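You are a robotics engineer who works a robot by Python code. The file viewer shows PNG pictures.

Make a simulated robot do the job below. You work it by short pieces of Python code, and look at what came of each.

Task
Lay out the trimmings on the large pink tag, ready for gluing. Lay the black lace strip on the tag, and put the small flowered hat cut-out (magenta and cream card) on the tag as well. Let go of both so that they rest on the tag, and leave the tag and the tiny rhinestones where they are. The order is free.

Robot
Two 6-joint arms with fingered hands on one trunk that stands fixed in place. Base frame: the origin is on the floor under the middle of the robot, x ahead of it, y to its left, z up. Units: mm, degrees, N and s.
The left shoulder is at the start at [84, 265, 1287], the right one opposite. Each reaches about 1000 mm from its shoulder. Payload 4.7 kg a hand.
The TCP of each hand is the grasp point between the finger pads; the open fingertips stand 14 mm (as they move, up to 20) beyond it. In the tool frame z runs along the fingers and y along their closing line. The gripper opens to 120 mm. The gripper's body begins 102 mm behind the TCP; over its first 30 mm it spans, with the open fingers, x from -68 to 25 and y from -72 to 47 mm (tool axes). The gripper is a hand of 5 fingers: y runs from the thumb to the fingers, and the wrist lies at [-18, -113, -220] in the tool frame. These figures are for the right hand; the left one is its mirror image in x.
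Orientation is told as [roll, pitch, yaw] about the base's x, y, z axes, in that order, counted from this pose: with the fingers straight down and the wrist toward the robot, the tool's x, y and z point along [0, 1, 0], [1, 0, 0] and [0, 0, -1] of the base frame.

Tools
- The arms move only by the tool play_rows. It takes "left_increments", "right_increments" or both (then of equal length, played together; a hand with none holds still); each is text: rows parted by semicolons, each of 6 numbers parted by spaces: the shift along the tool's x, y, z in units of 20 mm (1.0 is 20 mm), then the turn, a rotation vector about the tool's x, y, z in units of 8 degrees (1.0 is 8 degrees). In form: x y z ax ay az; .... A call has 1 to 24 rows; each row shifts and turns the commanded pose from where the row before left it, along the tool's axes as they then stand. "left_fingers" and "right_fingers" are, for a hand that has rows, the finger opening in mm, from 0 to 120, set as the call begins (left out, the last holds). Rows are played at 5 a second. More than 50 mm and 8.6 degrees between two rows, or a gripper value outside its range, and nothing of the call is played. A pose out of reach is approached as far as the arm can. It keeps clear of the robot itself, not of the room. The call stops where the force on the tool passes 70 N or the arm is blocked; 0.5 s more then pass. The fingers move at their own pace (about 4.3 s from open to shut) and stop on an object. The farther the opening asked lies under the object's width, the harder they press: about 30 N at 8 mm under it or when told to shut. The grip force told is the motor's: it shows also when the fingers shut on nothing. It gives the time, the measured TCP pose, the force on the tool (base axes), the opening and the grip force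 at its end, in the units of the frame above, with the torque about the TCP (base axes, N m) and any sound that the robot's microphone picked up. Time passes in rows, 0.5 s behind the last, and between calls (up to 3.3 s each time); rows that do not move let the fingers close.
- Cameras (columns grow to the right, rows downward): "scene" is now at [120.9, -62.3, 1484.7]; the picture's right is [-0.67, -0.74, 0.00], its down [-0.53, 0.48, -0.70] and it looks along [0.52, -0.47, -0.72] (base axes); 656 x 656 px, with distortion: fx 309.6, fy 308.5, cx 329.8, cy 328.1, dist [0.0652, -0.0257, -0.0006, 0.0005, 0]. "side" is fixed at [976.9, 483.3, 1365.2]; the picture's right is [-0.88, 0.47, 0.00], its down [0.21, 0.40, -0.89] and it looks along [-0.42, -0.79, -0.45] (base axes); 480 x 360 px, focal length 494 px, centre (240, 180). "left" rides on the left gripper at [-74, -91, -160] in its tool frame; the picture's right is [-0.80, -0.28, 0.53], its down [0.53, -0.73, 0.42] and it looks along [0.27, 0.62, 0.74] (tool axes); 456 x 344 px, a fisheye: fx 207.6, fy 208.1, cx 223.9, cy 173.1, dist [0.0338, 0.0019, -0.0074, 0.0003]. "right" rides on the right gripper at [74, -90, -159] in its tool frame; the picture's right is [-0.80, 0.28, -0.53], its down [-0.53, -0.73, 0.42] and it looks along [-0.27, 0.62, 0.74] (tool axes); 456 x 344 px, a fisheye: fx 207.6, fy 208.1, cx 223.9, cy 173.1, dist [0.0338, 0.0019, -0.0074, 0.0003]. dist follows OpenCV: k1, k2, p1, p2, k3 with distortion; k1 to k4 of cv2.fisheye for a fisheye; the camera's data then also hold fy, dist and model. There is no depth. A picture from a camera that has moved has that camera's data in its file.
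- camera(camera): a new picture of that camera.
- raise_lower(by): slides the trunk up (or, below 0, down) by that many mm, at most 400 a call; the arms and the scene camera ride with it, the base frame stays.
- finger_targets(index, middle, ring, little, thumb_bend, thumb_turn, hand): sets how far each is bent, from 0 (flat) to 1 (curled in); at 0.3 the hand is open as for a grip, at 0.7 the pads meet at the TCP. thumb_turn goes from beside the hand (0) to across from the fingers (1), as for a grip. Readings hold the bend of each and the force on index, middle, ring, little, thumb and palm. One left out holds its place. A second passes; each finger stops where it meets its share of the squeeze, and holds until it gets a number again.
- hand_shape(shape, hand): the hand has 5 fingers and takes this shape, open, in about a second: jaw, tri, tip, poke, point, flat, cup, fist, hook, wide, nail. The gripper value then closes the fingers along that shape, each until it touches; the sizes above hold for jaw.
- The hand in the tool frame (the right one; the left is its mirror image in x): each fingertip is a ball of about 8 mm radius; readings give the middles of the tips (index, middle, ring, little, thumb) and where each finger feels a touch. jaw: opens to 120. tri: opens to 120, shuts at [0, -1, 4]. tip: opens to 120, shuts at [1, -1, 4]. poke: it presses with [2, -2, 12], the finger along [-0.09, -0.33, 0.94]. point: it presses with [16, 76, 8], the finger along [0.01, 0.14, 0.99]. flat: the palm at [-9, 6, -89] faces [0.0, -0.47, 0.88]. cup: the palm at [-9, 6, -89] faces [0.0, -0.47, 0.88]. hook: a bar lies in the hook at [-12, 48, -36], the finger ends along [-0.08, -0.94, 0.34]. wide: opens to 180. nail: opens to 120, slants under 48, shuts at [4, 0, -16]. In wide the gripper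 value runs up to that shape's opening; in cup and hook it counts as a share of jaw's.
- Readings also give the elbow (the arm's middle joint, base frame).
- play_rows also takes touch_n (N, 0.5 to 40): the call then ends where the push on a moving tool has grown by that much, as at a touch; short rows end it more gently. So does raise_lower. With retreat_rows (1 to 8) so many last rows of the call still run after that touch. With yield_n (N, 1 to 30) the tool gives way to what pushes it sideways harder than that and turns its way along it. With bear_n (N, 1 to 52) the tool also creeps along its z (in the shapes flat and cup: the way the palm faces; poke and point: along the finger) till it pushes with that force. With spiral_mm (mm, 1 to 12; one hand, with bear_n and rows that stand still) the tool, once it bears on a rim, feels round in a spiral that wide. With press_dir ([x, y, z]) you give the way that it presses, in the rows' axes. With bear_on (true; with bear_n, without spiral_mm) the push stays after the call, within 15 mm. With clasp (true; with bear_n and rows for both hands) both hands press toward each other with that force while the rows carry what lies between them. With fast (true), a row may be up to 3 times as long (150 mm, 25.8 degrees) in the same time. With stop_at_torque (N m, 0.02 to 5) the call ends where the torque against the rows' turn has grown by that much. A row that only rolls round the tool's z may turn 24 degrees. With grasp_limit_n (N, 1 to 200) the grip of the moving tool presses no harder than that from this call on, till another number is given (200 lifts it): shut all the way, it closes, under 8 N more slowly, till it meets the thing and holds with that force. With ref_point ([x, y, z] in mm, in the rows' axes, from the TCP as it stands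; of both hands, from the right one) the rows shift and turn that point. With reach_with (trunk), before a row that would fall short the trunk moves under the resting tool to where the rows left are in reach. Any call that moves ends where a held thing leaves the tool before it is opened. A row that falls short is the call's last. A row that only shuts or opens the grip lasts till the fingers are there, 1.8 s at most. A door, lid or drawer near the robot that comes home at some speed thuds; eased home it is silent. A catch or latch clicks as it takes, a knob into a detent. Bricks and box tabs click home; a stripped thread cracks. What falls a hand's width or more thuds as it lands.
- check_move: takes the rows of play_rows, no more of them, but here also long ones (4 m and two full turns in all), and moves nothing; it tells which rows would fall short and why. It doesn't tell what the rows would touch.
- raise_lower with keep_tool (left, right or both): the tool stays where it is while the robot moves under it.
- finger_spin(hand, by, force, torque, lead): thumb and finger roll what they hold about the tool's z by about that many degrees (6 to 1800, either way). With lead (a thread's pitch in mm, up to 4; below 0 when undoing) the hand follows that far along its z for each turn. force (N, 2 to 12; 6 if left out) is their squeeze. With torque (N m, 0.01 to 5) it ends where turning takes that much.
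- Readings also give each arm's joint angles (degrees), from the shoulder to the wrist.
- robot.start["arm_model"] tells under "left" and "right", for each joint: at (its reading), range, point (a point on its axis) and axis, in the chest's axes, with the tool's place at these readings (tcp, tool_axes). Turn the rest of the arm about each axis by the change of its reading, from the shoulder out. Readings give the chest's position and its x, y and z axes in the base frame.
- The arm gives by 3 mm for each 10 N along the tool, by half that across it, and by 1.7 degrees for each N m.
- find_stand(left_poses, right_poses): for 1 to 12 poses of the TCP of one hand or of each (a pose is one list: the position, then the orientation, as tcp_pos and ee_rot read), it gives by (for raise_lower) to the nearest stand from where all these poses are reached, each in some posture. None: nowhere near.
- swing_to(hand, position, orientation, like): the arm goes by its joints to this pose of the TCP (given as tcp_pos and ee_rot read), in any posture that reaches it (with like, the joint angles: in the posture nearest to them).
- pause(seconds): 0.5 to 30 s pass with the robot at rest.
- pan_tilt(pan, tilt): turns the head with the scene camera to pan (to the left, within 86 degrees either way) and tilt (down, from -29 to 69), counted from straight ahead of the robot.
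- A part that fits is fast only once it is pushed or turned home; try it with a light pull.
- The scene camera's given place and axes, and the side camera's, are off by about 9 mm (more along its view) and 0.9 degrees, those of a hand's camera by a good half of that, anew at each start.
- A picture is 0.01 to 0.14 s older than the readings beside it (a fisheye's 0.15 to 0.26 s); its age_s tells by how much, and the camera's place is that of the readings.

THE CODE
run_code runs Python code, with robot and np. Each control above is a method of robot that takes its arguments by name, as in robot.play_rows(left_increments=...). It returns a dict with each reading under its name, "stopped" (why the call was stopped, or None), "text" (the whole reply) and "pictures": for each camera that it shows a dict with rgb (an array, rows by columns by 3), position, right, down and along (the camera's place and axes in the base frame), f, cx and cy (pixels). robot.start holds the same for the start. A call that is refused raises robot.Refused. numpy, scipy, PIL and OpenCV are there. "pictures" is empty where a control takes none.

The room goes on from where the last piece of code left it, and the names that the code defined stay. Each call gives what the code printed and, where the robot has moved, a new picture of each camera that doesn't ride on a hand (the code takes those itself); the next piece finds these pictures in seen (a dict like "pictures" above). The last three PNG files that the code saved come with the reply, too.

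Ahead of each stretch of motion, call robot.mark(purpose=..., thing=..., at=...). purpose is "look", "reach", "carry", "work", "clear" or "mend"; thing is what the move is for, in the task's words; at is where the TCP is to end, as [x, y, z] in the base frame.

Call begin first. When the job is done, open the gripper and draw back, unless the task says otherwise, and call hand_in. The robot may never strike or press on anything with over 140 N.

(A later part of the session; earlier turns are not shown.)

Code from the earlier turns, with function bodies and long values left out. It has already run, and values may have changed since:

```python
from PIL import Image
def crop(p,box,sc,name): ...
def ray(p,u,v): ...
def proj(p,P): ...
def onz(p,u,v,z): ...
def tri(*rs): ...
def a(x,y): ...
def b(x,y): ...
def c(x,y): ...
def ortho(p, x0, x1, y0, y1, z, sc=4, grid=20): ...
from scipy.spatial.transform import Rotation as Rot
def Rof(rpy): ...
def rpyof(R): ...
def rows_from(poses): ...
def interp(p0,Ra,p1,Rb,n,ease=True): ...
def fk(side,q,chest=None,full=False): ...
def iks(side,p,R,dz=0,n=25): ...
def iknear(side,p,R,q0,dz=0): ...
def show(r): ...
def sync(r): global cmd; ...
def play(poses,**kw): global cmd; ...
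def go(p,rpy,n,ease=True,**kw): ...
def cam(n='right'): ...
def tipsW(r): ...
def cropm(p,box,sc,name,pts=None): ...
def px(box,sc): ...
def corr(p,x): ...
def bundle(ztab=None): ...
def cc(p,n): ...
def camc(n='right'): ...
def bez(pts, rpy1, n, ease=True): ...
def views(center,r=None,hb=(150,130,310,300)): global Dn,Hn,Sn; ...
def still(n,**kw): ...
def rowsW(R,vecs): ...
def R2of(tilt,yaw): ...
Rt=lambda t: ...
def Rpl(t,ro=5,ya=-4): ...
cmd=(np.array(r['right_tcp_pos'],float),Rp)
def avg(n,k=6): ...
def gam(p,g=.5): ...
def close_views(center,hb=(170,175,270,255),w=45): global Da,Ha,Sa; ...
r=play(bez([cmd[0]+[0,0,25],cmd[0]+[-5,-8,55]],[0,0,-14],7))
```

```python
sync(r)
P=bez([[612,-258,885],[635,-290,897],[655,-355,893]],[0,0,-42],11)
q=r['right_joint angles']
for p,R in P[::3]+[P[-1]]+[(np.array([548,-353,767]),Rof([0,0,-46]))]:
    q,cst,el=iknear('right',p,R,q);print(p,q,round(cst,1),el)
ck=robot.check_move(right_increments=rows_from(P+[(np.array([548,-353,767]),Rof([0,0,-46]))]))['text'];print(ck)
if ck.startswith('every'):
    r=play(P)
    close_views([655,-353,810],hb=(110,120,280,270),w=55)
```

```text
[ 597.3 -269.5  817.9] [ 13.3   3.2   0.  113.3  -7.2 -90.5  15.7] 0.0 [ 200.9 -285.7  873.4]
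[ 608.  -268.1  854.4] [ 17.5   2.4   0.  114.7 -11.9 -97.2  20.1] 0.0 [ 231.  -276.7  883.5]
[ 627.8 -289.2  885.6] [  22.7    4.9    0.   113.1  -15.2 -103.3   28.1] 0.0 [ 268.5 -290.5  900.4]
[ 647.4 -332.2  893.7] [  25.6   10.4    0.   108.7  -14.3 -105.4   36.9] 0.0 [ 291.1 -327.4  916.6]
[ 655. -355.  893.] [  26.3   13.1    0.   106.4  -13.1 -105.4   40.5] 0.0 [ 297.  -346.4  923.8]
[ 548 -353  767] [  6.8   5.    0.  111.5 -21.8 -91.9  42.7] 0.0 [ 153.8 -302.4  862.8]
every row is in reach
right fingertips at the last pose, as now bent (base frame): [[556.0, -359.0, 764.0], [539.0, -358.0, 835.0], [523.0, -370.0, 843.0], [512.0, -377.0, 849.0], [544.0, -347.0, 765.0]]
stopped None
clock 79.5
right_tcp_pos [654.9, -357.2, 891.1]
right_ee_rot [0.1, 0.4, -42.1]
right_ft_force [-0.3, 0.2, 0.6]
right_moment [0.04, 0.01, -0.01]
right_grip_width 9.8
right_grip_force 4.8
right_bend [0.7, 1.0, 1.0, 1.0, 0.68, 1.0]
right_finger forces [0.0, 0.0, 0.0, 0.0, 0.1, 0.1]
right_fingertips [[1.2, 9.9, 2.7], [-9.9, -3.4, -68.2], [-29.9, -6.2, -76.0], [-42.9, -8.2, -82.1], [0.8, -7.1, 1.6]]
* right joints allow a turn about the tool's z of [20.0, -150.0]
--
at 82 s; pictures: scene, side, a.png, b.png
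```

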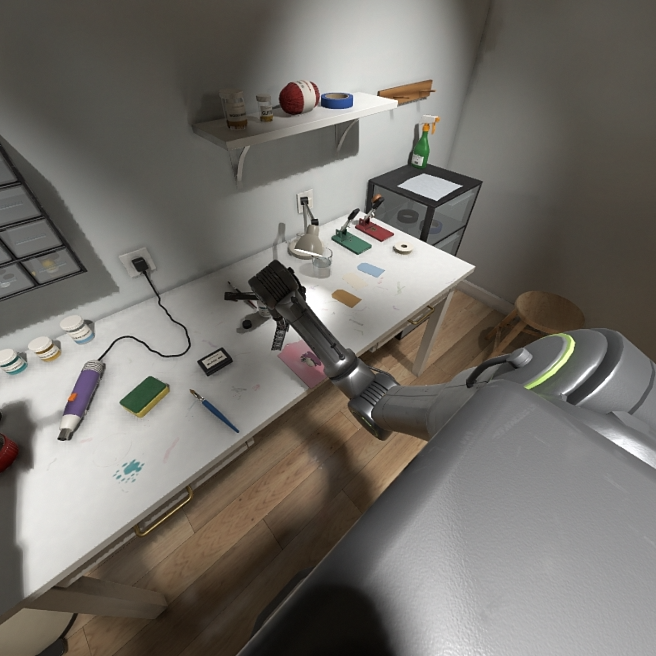

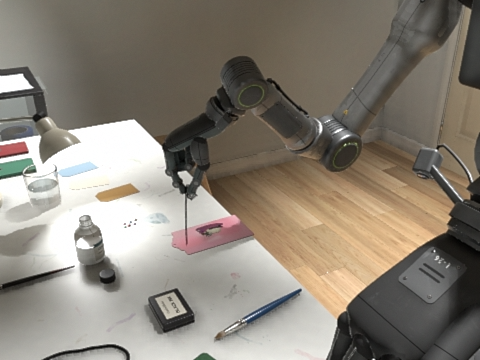

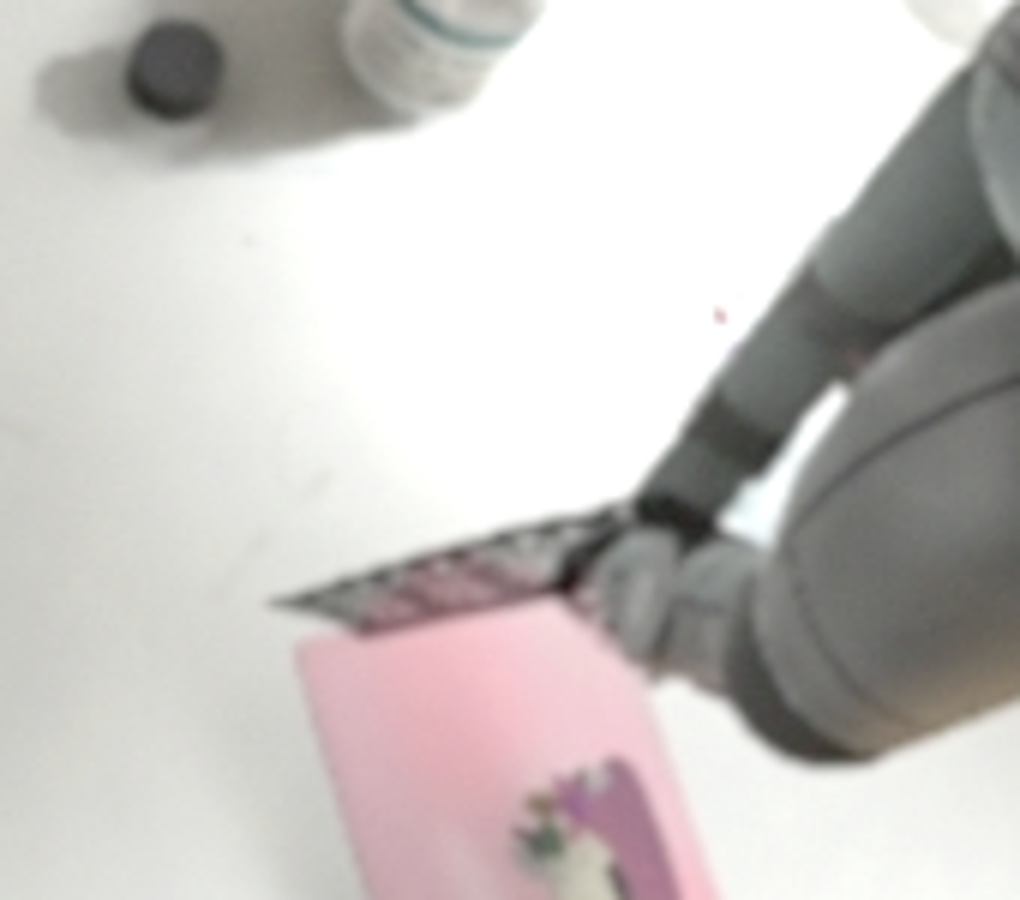

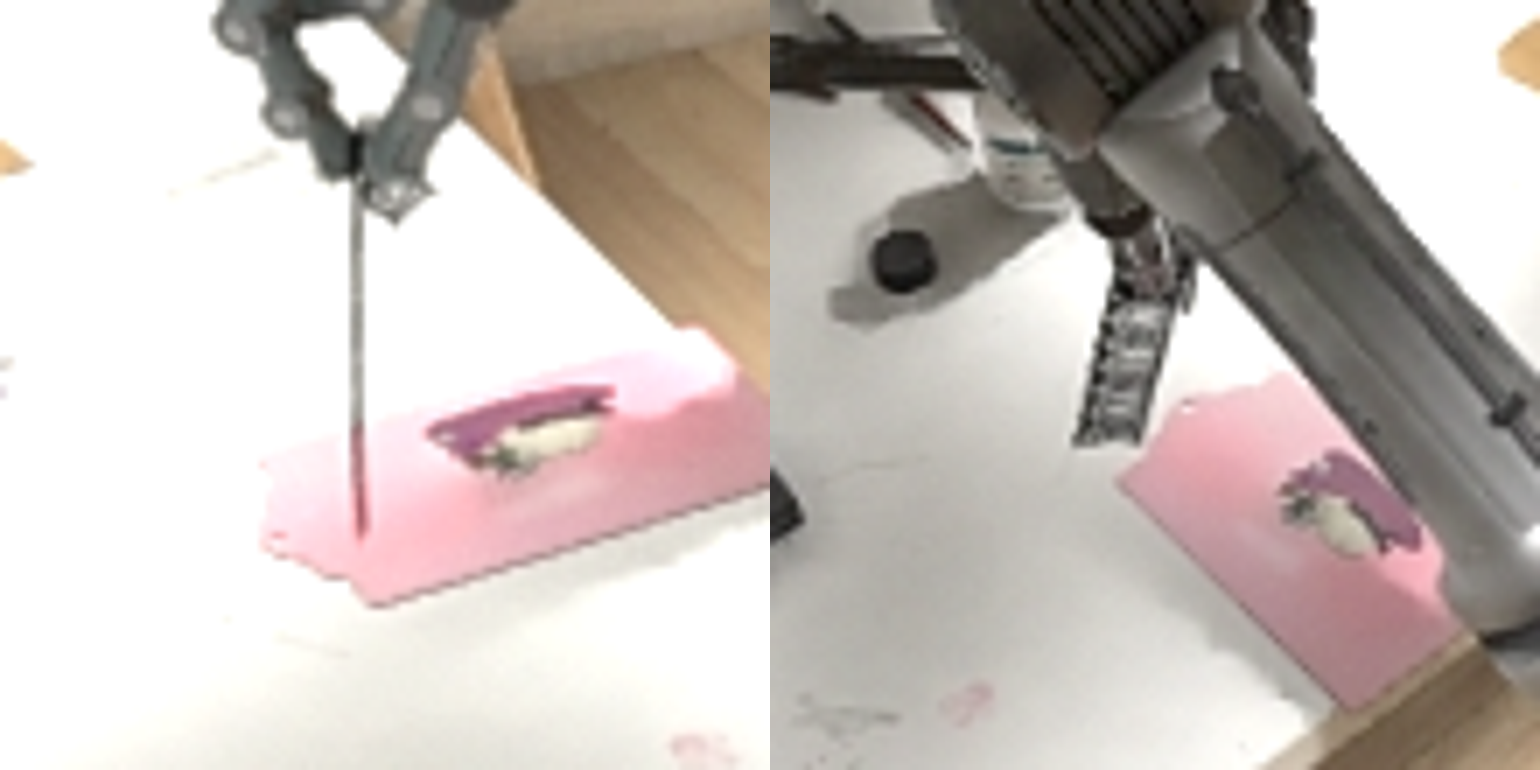

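```python
def pxs(center,hb,w):
    u,v=proj(Da,center)[0].astype(int);sc=int(405/w);f1=px((u-w,v-w),sc)
    u,v=proj(Sa,center)[0].astype(int);f2_=px((u-w,v-w),sc)
    return px(hb[:2],int(1100/(hb[2]-hb[0]))),f1,(lambda x,y:f2_(x-2*w*sc,y))
fh,fd,fs=pxs([655,-353,810],(110,120,280,270),55)
A_=tri(ray(Ha,*fh(266,602)),ray(Da,*fd(360,548)),ray(Sa,*fs(1071,446)));print(A_)
B_=tri(ray(Ha,*fh(362,636)),ray(Sa,*fs(1141,446)));print(B_,proj(Da,B_[0]),fd(360,520))
print(onz(Sa,*fs(1141,446),A_[0][2]-3),onz(Ha,*fh(362,636),A_[0][2]-3))
print('short end',tri(ray(Da,*fd(394,224)),ray(Sa,*fs(1143,298))),tri(ray(Da,*fd(438,190)),ray(Sa,*fs(1190,312))))
```

```text
(array([ 680.1, -318.4,  780.9]), [np.float64(0.9739054105007866), np.float64(1.213934275128745), np.float64(1.6182828133439349)])
(array([ 670.5, -345.3,  764.7]), [np.float64(0.5780560772440961), np.float64(0.5780560772440421)]) [[186.  245.1]] (np.float64(186.0), np.float64(241.85714285714286))
[ 660.6 -340.6  777.9] [ 668.7 -339.9  777.9]
short end (array([ 652.7, -348.3,  869.2]), [np.float64(0.9336684340163955), np.float64(0.9336684340163703)]) (array([ 634.1, -357.6,  870.3]), [np.float64(0.16004611512691558), np.float64(0.16004611512686212)])
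at 82 s; pictures: none, as the robot has not moved
```

```python
sync(r)
Rs=Rot.from_euler('y',-6,degrees=True).as_matrix()@Rot.from_euler('x',-17,degrees=True).as_matrix()@Rof([0,0,-20])
P=interp(cmd[0],cmd[1],[672,-354,880],Rs,7)
ck=robot.check_move(right_increments=rows_from(P+[(np.array([560,-353,767]),Rs)]))['text'];print(ck)
if ck.startswith('every'):
    r=play(P)
    close_views([670,-353,800],hb=(110,120,280,270),w=55)
```

```text
every row is in reach
right fingertips at the last pose, as now bent (base frame): [[571.0, -355.0, 767.0], [547.0, -340.0, 835.0], [536.0, -354.0, 846.0], [529.0, -363.0, 855.0], [555.0, -349.0, 765.0]]
stopped None
clock 88.6
right_tcp_pos [672.1, -352.2, 882.5]
right_ee_rot [-13.9, -11.6, -19.5]
right_ft_force [0.4, -0.3, 0.2]
right_moment [-0.02, -0.03, 0.04]
right_grip_width 9.8
right_grip_force 5.1
right_bend [0.7, 1.0, 1.0, 1.0, 0.68, 1.0]
right_finger forces [0.0, 0.1, 0.0, 0.1, 0.0, 0.1]
right_fingertips [[1.2, 9.9, 2.7], [-9.9, -3.4, -68.2], [-29.9, -6.2, -76.0], [-42.9, -8.2, -82.1], [0.8, -7.1, 1.6]]
* right joints allow a turn about the tool's z of [80.0, -120.0]
--
at 91 s; pictures: scene, side, a.png, b.png
```

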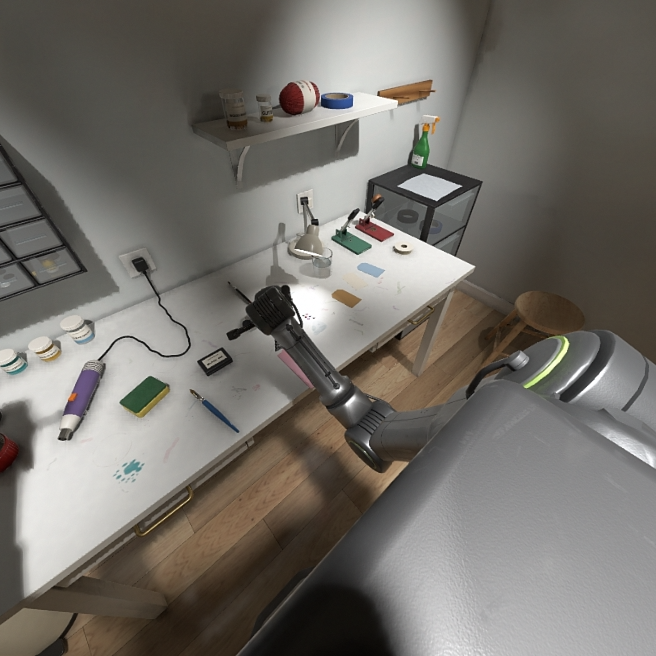

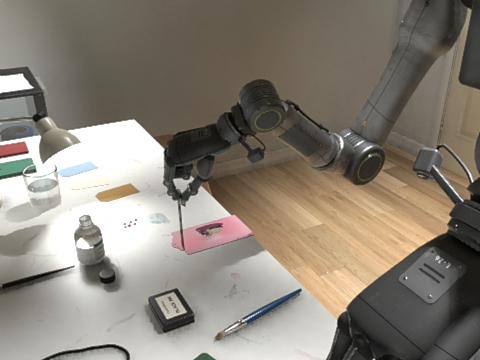

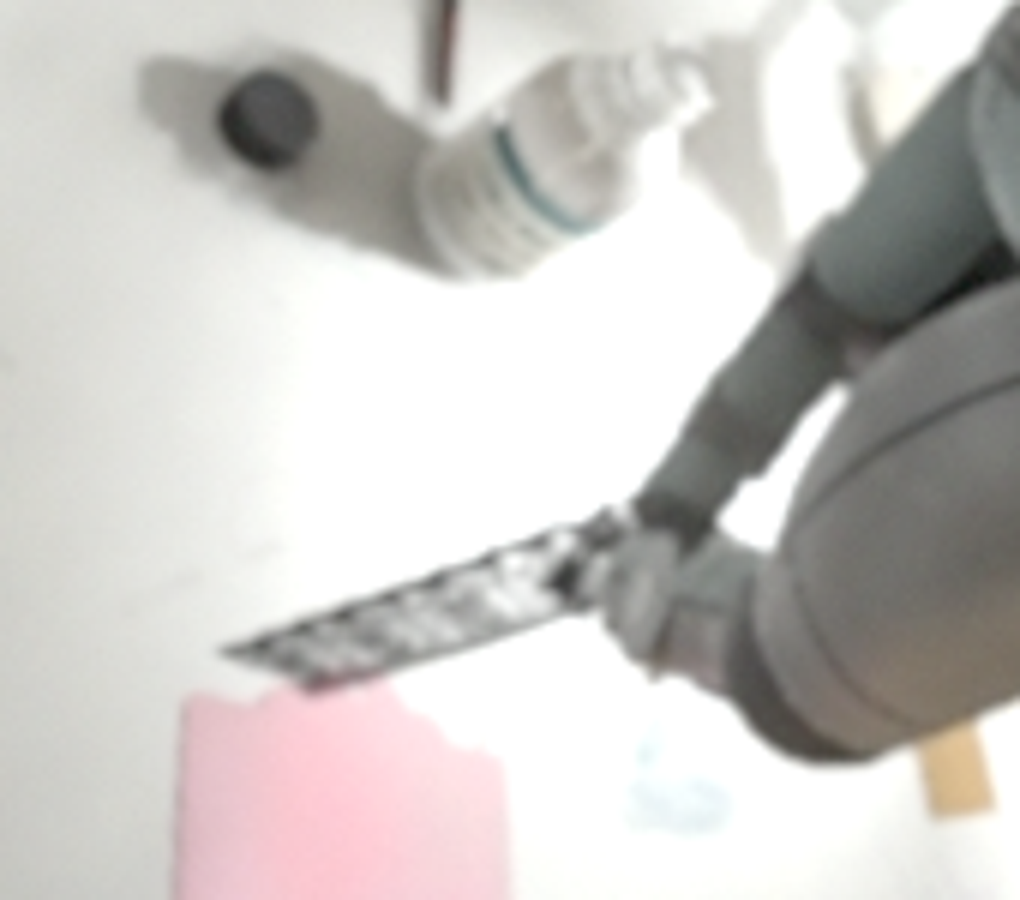

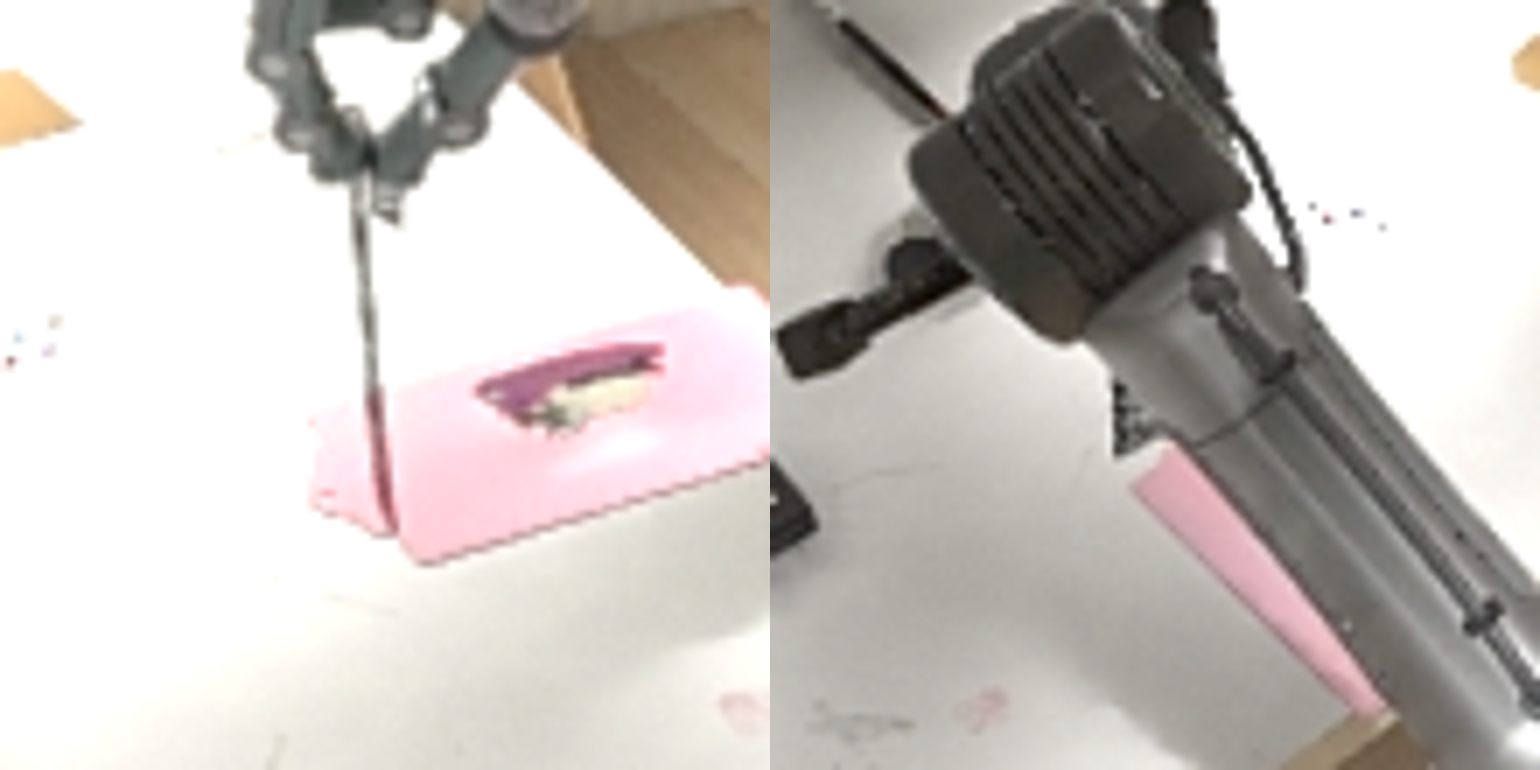

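```python
fh,fd,fs=pxs([670,-353,800],(110,120,280,270),55)
A_=tri(ray(Ha,*fh(215,652)),ray(Da,*fd(397,541)),ray(Sa,*fs(1114,460)));print(A_)
o,dv=ray(Ha,*fh(308,694))
for z in range(755,780,3):
    p=o+dv*(z-o[2])/dv[2];uv=proj(Da,p)[0];u0=fd(0,0);print(p,np.linalg.norm(p-A_[0]).round(1),(uv-u0)*7)
print(onz(Ha,*fh(182,693),750.5))
```

```text
(array([ 680.7, -331. ,  762.5]), [np.float64(0.32758828576814425), np.float64(0.38213692164485824), np.float64(0.11299547542552166)])
[ 679.1 -360.8  755. ] 30.8 [364.9 509.6]
[ 678.1 -359.   758. ] 28.4 [369.8 503.5]
[ 677.  -357.1  761. ] 26.4 [374.7 497.4]
[ 676.  -355.3  764. ] 24.7 [379.7 491.3]
[ 674.9 -353.4  767. ] 23.5 [384.6 485.1]
[ 673.8 -351.6  770. ] 22.9 [389.6 478.9]
[ 672.8 -349.7  773. ] 22.8 [394.6 472.7]
[ 671.7 -347.8  776. ] 23.3 [399.7 466.4]
[ 670.7 -346.   779. ] 24.4 [404.7 460.2]
[ 673.8 -329.7  750.5]
at 91 s; pictures: none, as the robot has not moved
```

```python
sync(r)
Rs2=Rot.from_euler('z',3,degrees=True).as_matrix()@Rot.from_euler('x',-4.5,degrees=True).as_matrix()@cmd[1]
Rh=interp(cmd[0],cmd[1],cmd[0],Rs2,2,False)[1][1]
way=[(672,880),(671,876),(667,871),(658,866),(647,860),(636,853),(625,845),(615,836),(606,826),(598,816),(591,806),(587,800)]
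P=[cmd]+[(np.array([x,-351.5,z],float),Rh if i==0 else Rs2) for i,(x,z) in enumerate(way)]
r=play(P)
close_views([610,-353,770],hb=(130,110,300,260),w=55)
Image.fromarray(np.hstack([ortho(p,500,720,-440,-300,751,4,20) for p in (Sa,Da,Ha)])).save('c.png')
```

```text
stopped None
clock 98.3
right_tcp_pos [587.5, -352.4, 799.4]
right_ee_rot [-18.3, -13.0, -15.8]
right_ft_force [-0.4, -0.5, -1.0]
right_moment [-0.01, 0.0, 0.0]
right_grip_width 9.8
right_grip_force 4.8
right_bend [0.7, 1.0, 1.0, 1.0, 0.68, 1.0]
right_finger forces [0.0, 0.0, 0.0, 0.0, 0.1, 0.0]
right_fingertips [[1.2, 9.9, 2.7], [-9.9, -3.4, -68.2], [-29.9, -6.2, -76.0], [-42.9, -8.2, -82.1], [0.8, -7.1, 1.6]]
* right joints allow a turn about the tool's z of [50.0, -120.0]
--
at 101 s; pictures: scene, side, a.png, b.png, c.png
```

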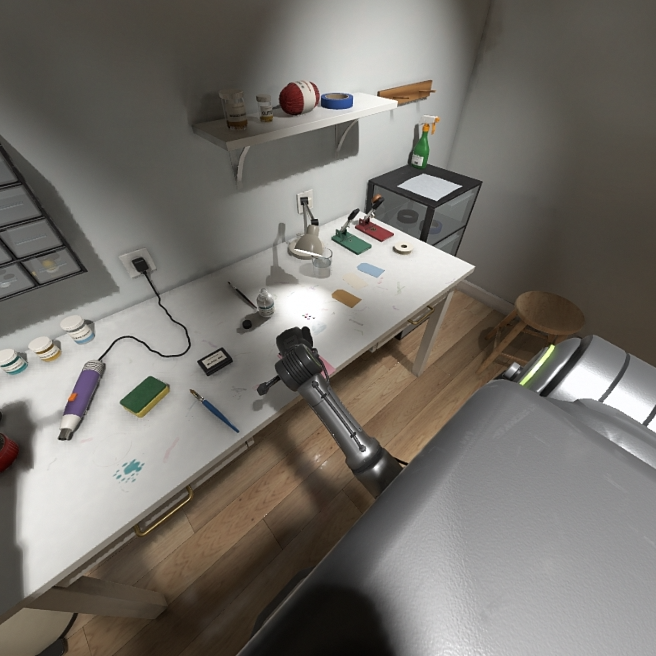

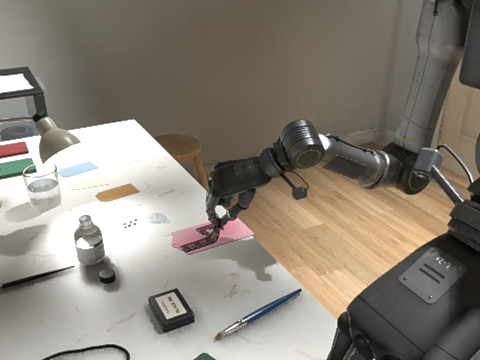

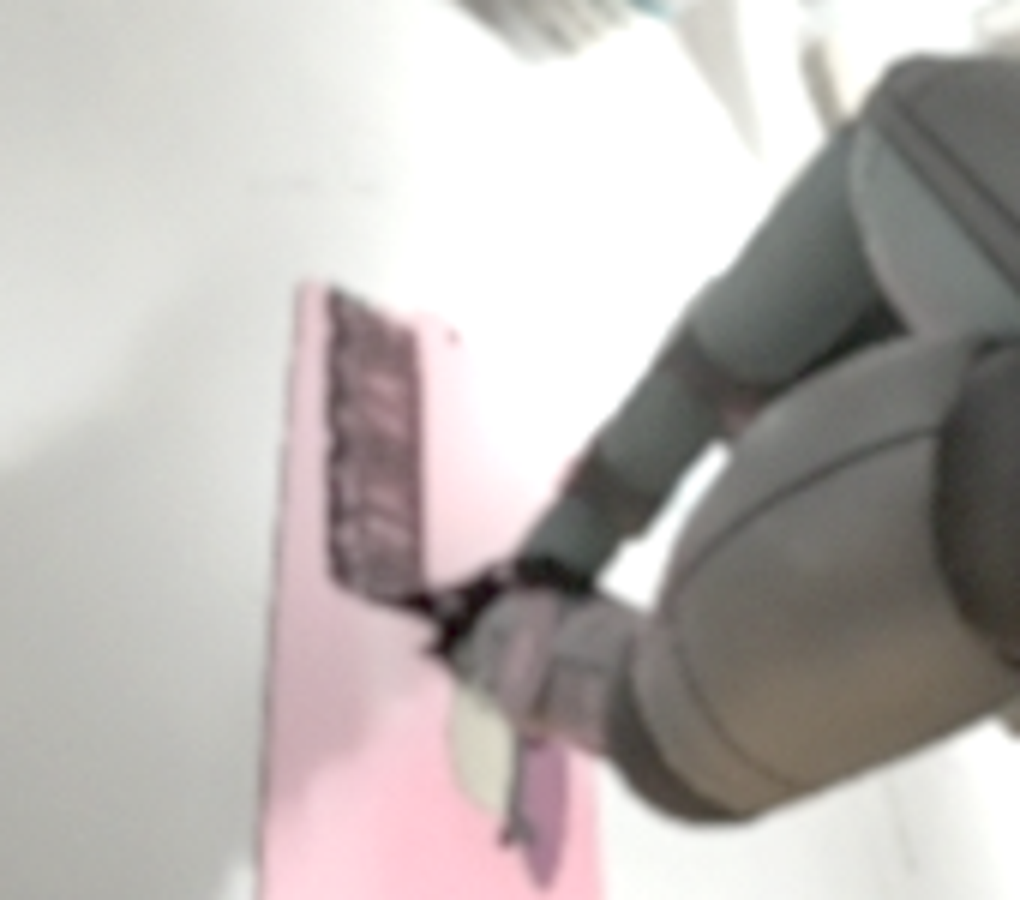

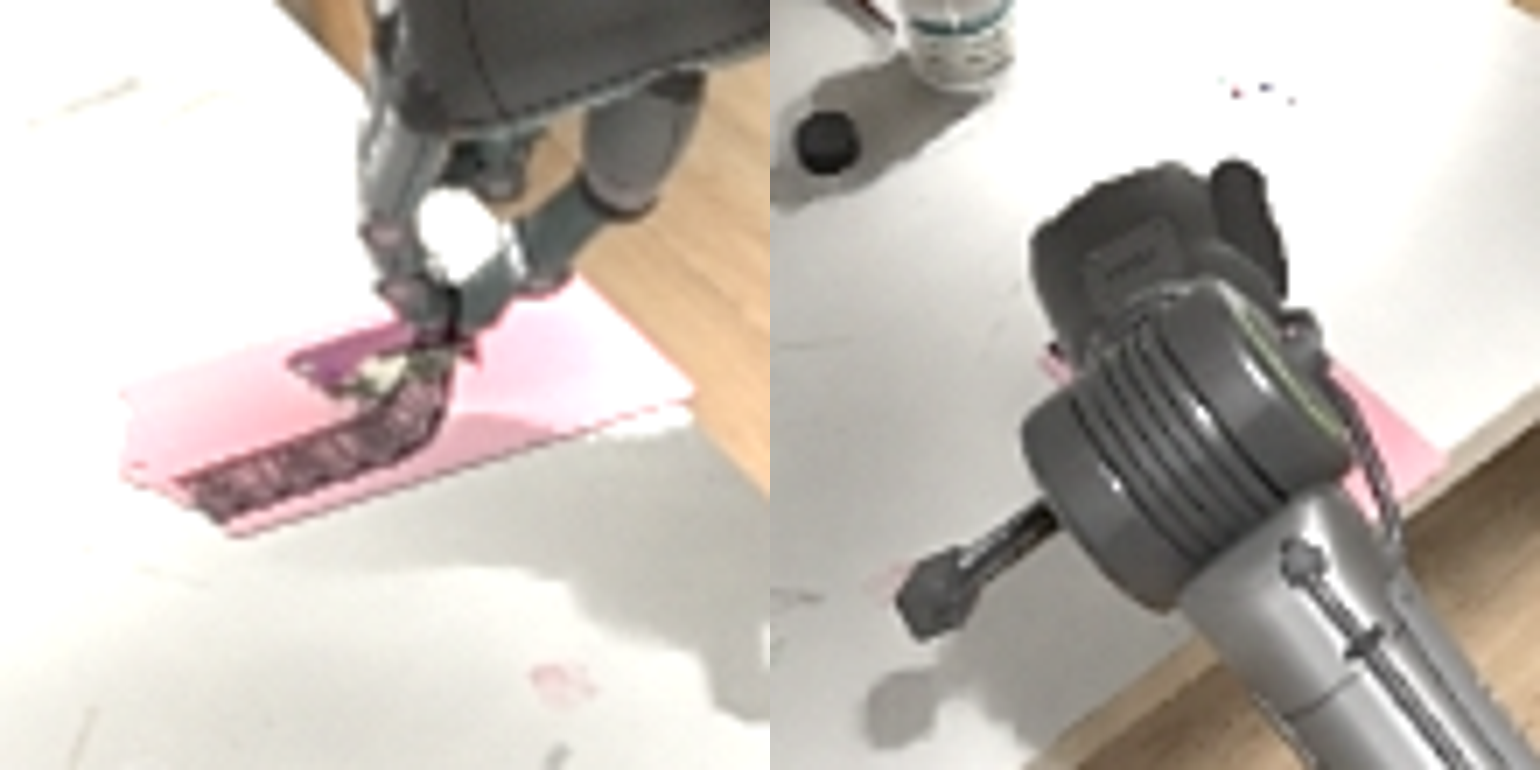

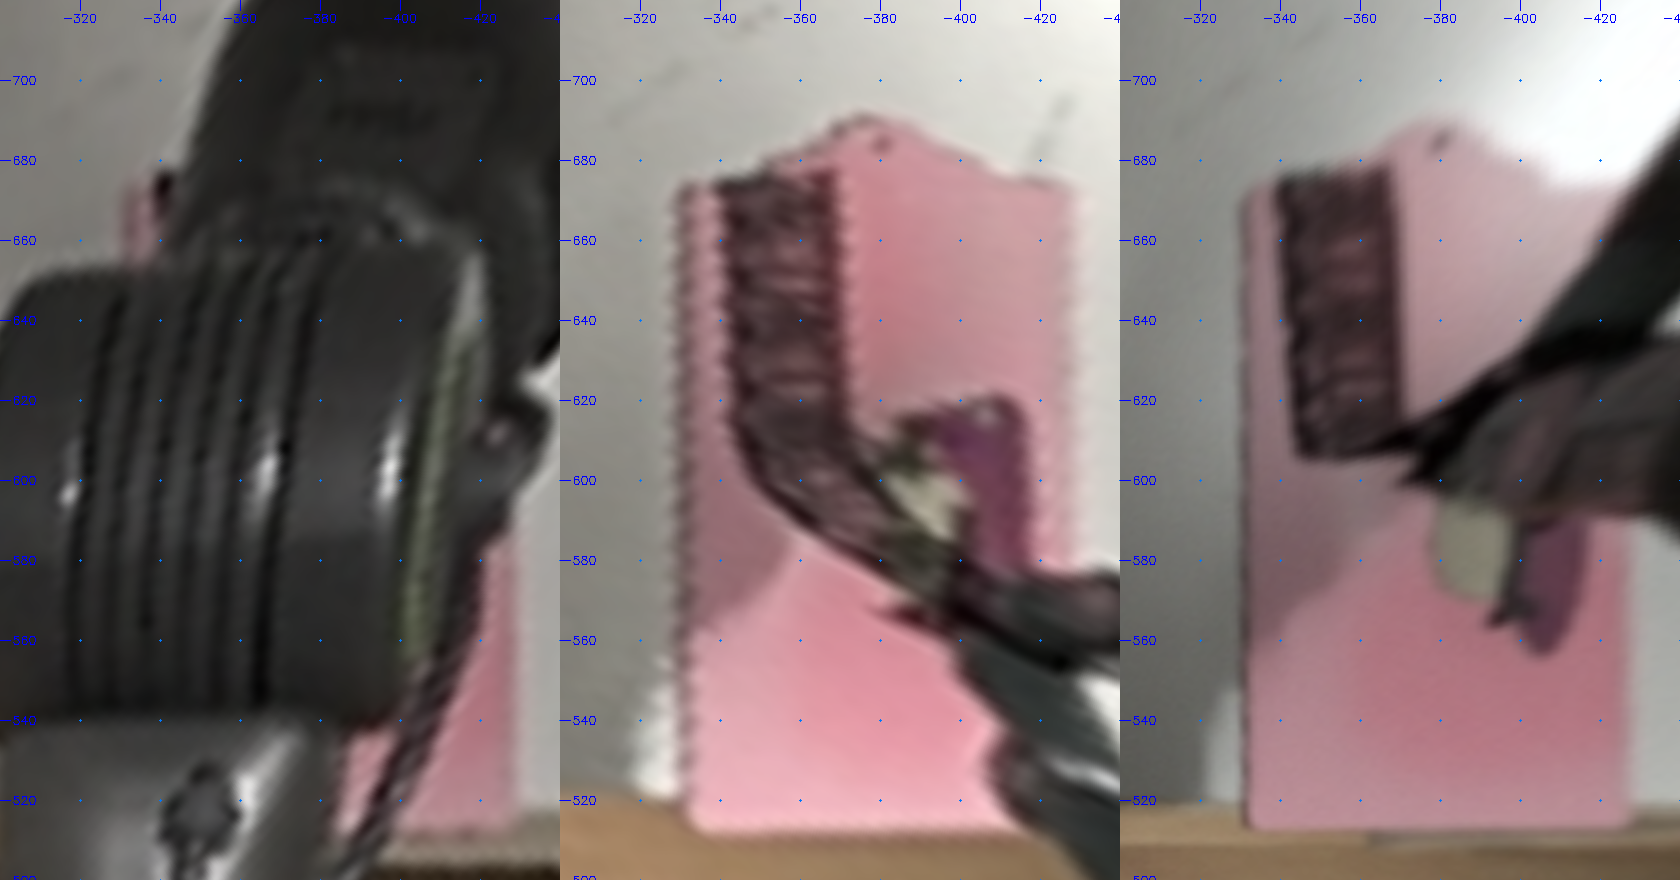

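```python
sync(r)
Rs3=Rot.from_euler('z',-2,degrees=True).as_matrix()@Rot.from_euler('y',6,degrees=True).as_matrix()@cmd[1]
print(np.round(Rs3*100))
r=play(bez([[577,-348,785],[562,-346.5,768]],rpyof(Rs3),7))
close_views([590,-353,760],hb=(130,110,300,260),w=55)
Image.fromarray(np.hstack([ortho(p,500,720,-440,-300,751,4,20) for p in (Da,Ha)])).save('c.png')
```

```text
[[ 32.  95.   1.]
 [ 88. -30. -36.]
 [-34.  13. -93.]]
stopped None
clock 107.1
right_tcp_pos [561.8, -345.3, 768.1]
right_ee_rot [-20.1, -7.6, -17.5]
right_ft_force [-0.4, -0.1, -0.3]
right_moment [-0.02, 0.0, 0.01]
right_grip_width 9.8
right_grip_force 5.5
right_bend [0.7, 1.0, 1.0, 1.0, 0.68, 1.0]
right_finger forces [0.1, 0.0, 0.0, 0.1, 0.1, 0.1]
right_fingertips [[1.2, 9.9, 2.7], [-9.9, -3.4, -68.2], [-29.9, -6.2, -76.0], [-42.9, -8.2, -82.1], [0.8, -7.1, 1.6]]
* right joints allow a turn about the tool's z of [30.0, -120.0]
--
at 110 s; pictures: scene, side, a.png, b.png, c.png
```

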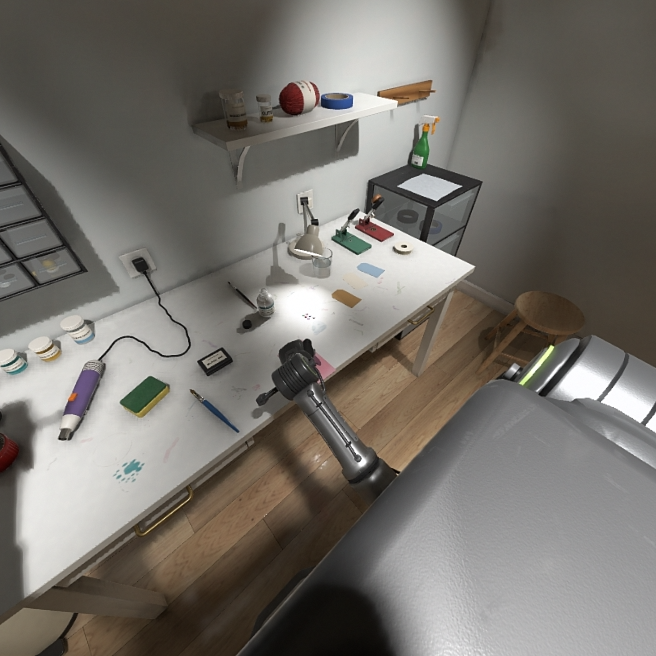

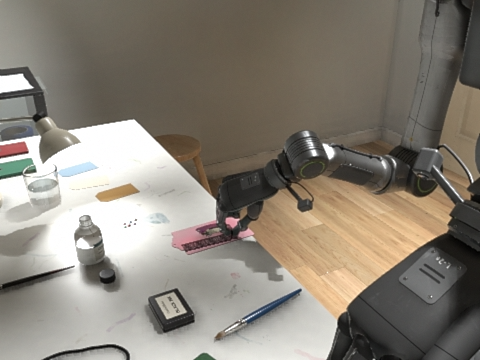

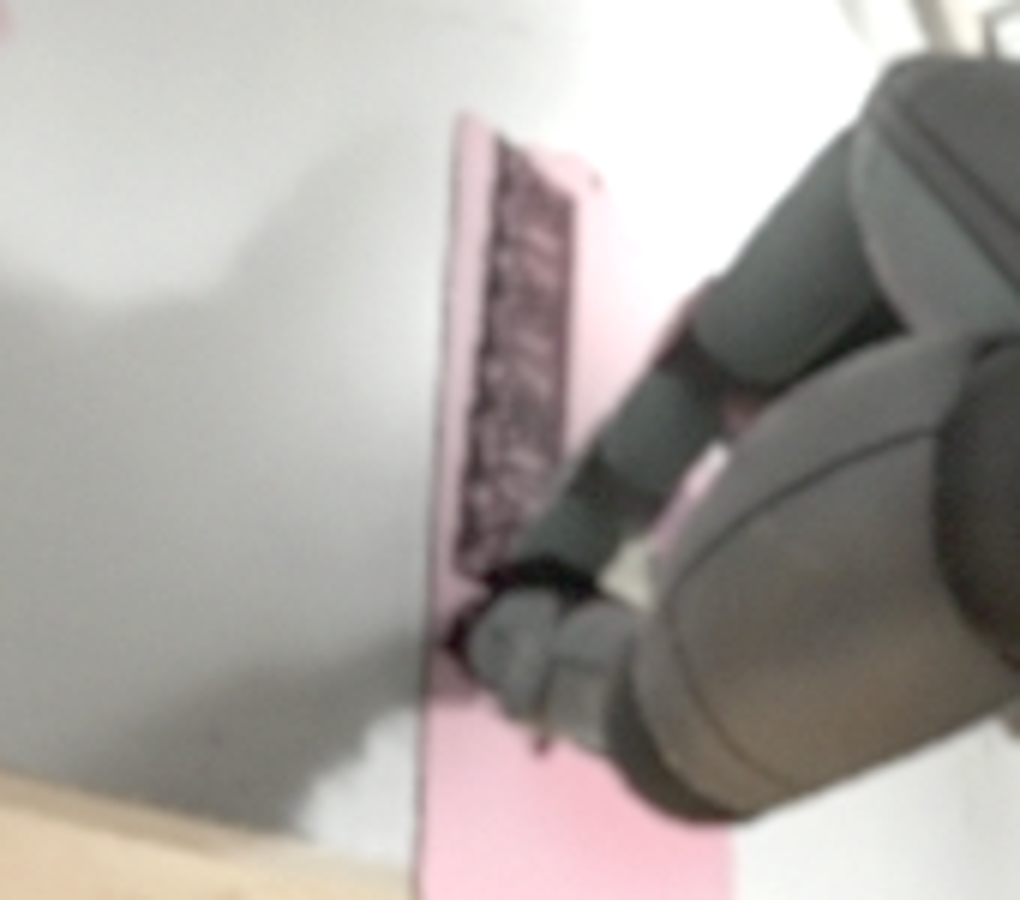

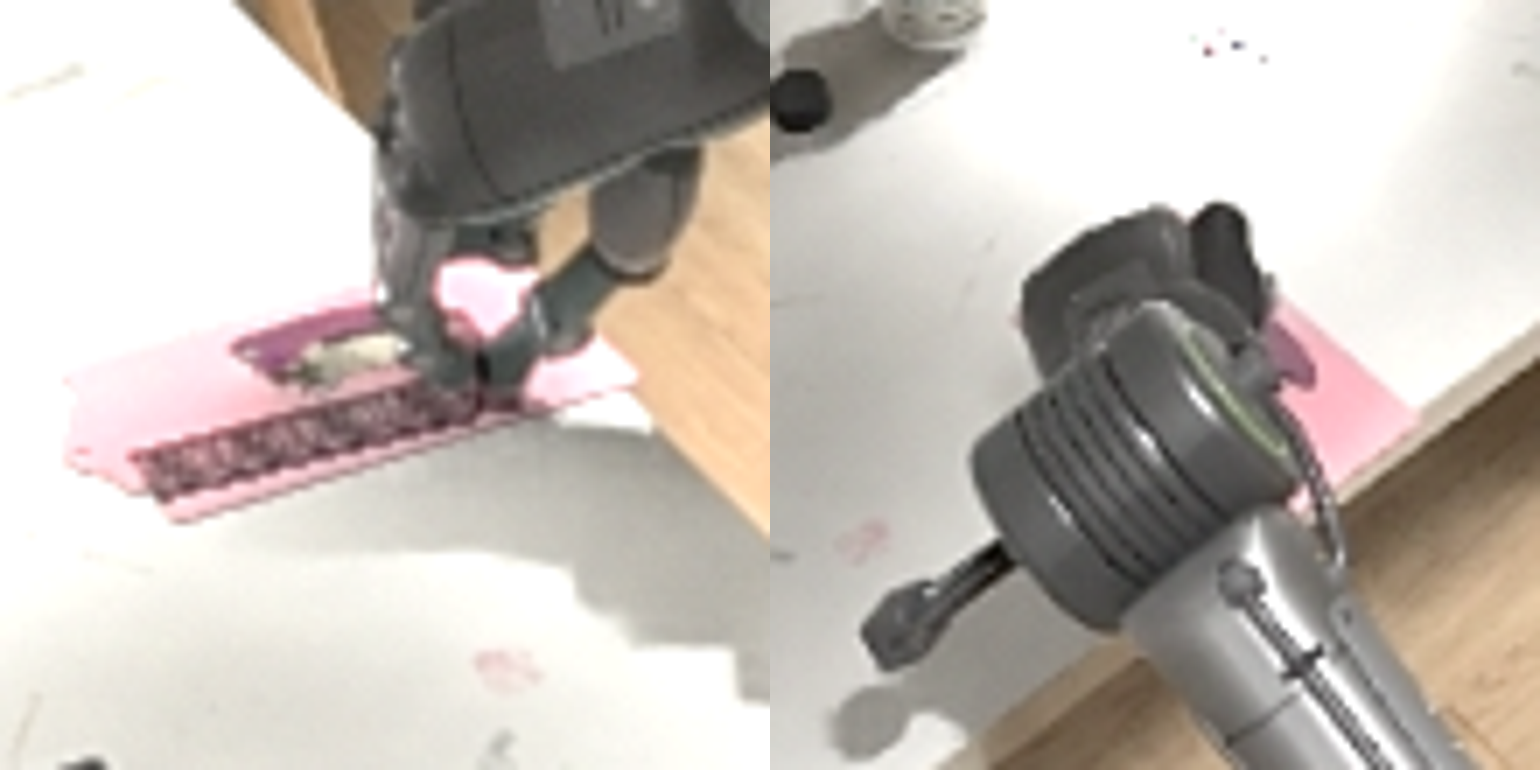

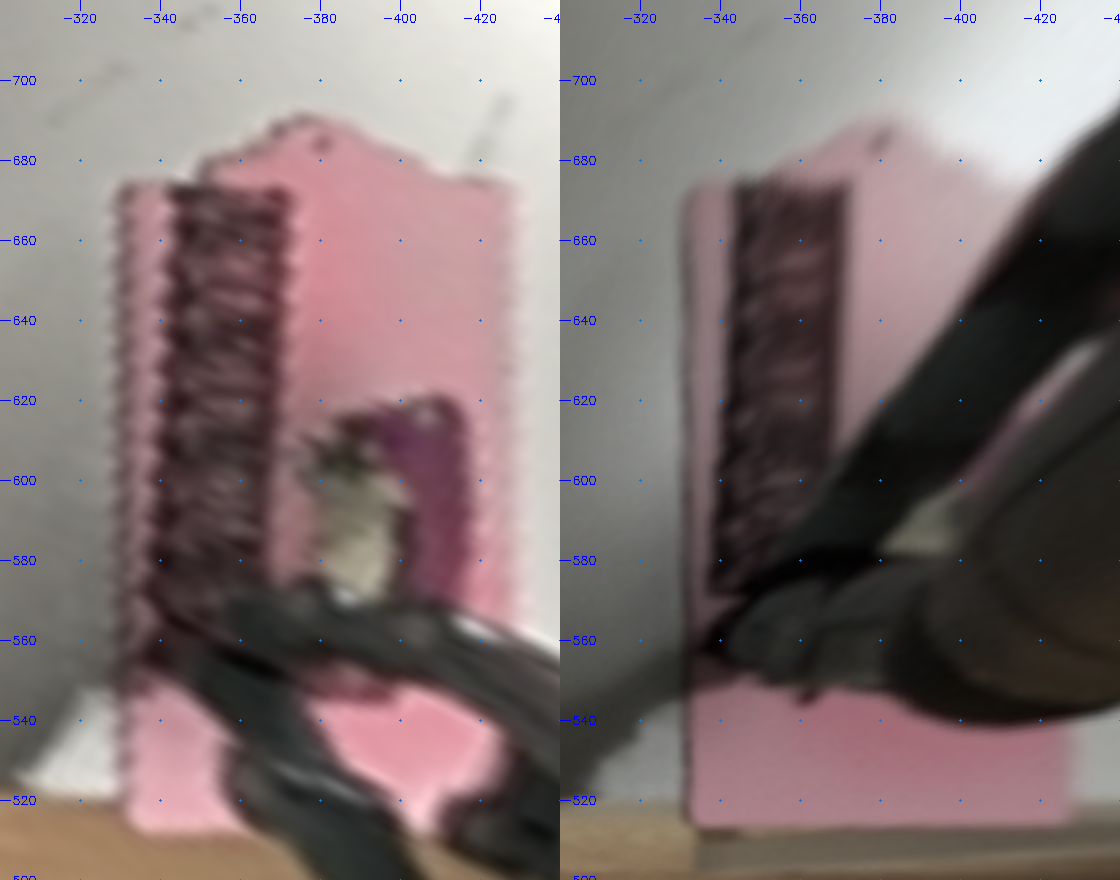

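```python
sync(r)
r=go(cmd[0]+[2.5,-3,-1],rpyof(cmd[1]),2)
robot.mark(purpose='clear',thing='black lace strip',at=[550,-348,780])
P=[cmd]+[(cmd[0]+np.array(v,float),cmd[1]) for v in ([0,0,0],[0,0,0],[0,0,0],[-1,0,1],[-3,0,2],[-5,0,3],[-7,0,4],[-9,0,5],[-11,0,7],[-13,0,10],[-14,0,13])]
r=play(P,right_fingers=55)
close_views([590,-353,760],hb=(130,110,300,260),w=55)
Image.fromarray(np.hstack([ortho(p,490,710,-440,-300,751,4,20) for p in (Da,Ha)])).save('c.png')
```

```text
stopped None
clock 114.7
right_tcp_pos [563.9, -349.1, 768.0]
right_ee_rot [-20.1, -7.5, -17.5]
right_ft_force [-0.9, 0.6, 0.9]
right_moment [0.0, -0.01, -0.01]
right_grip_width 9.8
right_grip_force 4.8
right_bend [0.7, 1.0, 1.0, 1.0, 0.68, 1.0]
right_finger forces [0.1, 0.1, 0.1, 0.0, 0.5, 0.1]
right_fingertips [[1.2, 9.9, 2.7], [-9.9, -3.4, -68.2], [-29.9, -6.2, -76.0], [-42.9, -8.2, -82.1], [0.8, -7.1, 1.6]]
* right_touch [None, None, None, None, [4.8, -10.3, 13.2]]
* right joints allow a turn about the tool's z of [40.0, -120.0]
--
stopped None
clock 118.2
right_tcp_pos [550.8, -348.8, 780.5]
right_ee_rot [-20.1, -7.5, -17.5]
right_ft_force [-0.1, -0.2, 0.4]
right_moment [-0.05, 0.01, 0.0]
right_grip_width 55.8
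right_grip_force 0.1
right_bend [0.51, 0.93, 0.95, 0.96, 0.51, 1.0]
right_finger forces [0.0, 0.0, 0.0, 0.0, 0.1, 0.0]
right_fingertips [[0.4, 35.6, 5.0], [-10.2, -5.5, -56.1], [-29.4, -8.5, -65.8], [-44.2, -9.6, -73.1], [0.3, -36.6, 3.5]]
* right joints allow a turn about the tool's z of [30.0, -110.0]
--
at 118 s; pictures: scene, side, a.png, b.png, c.png
```

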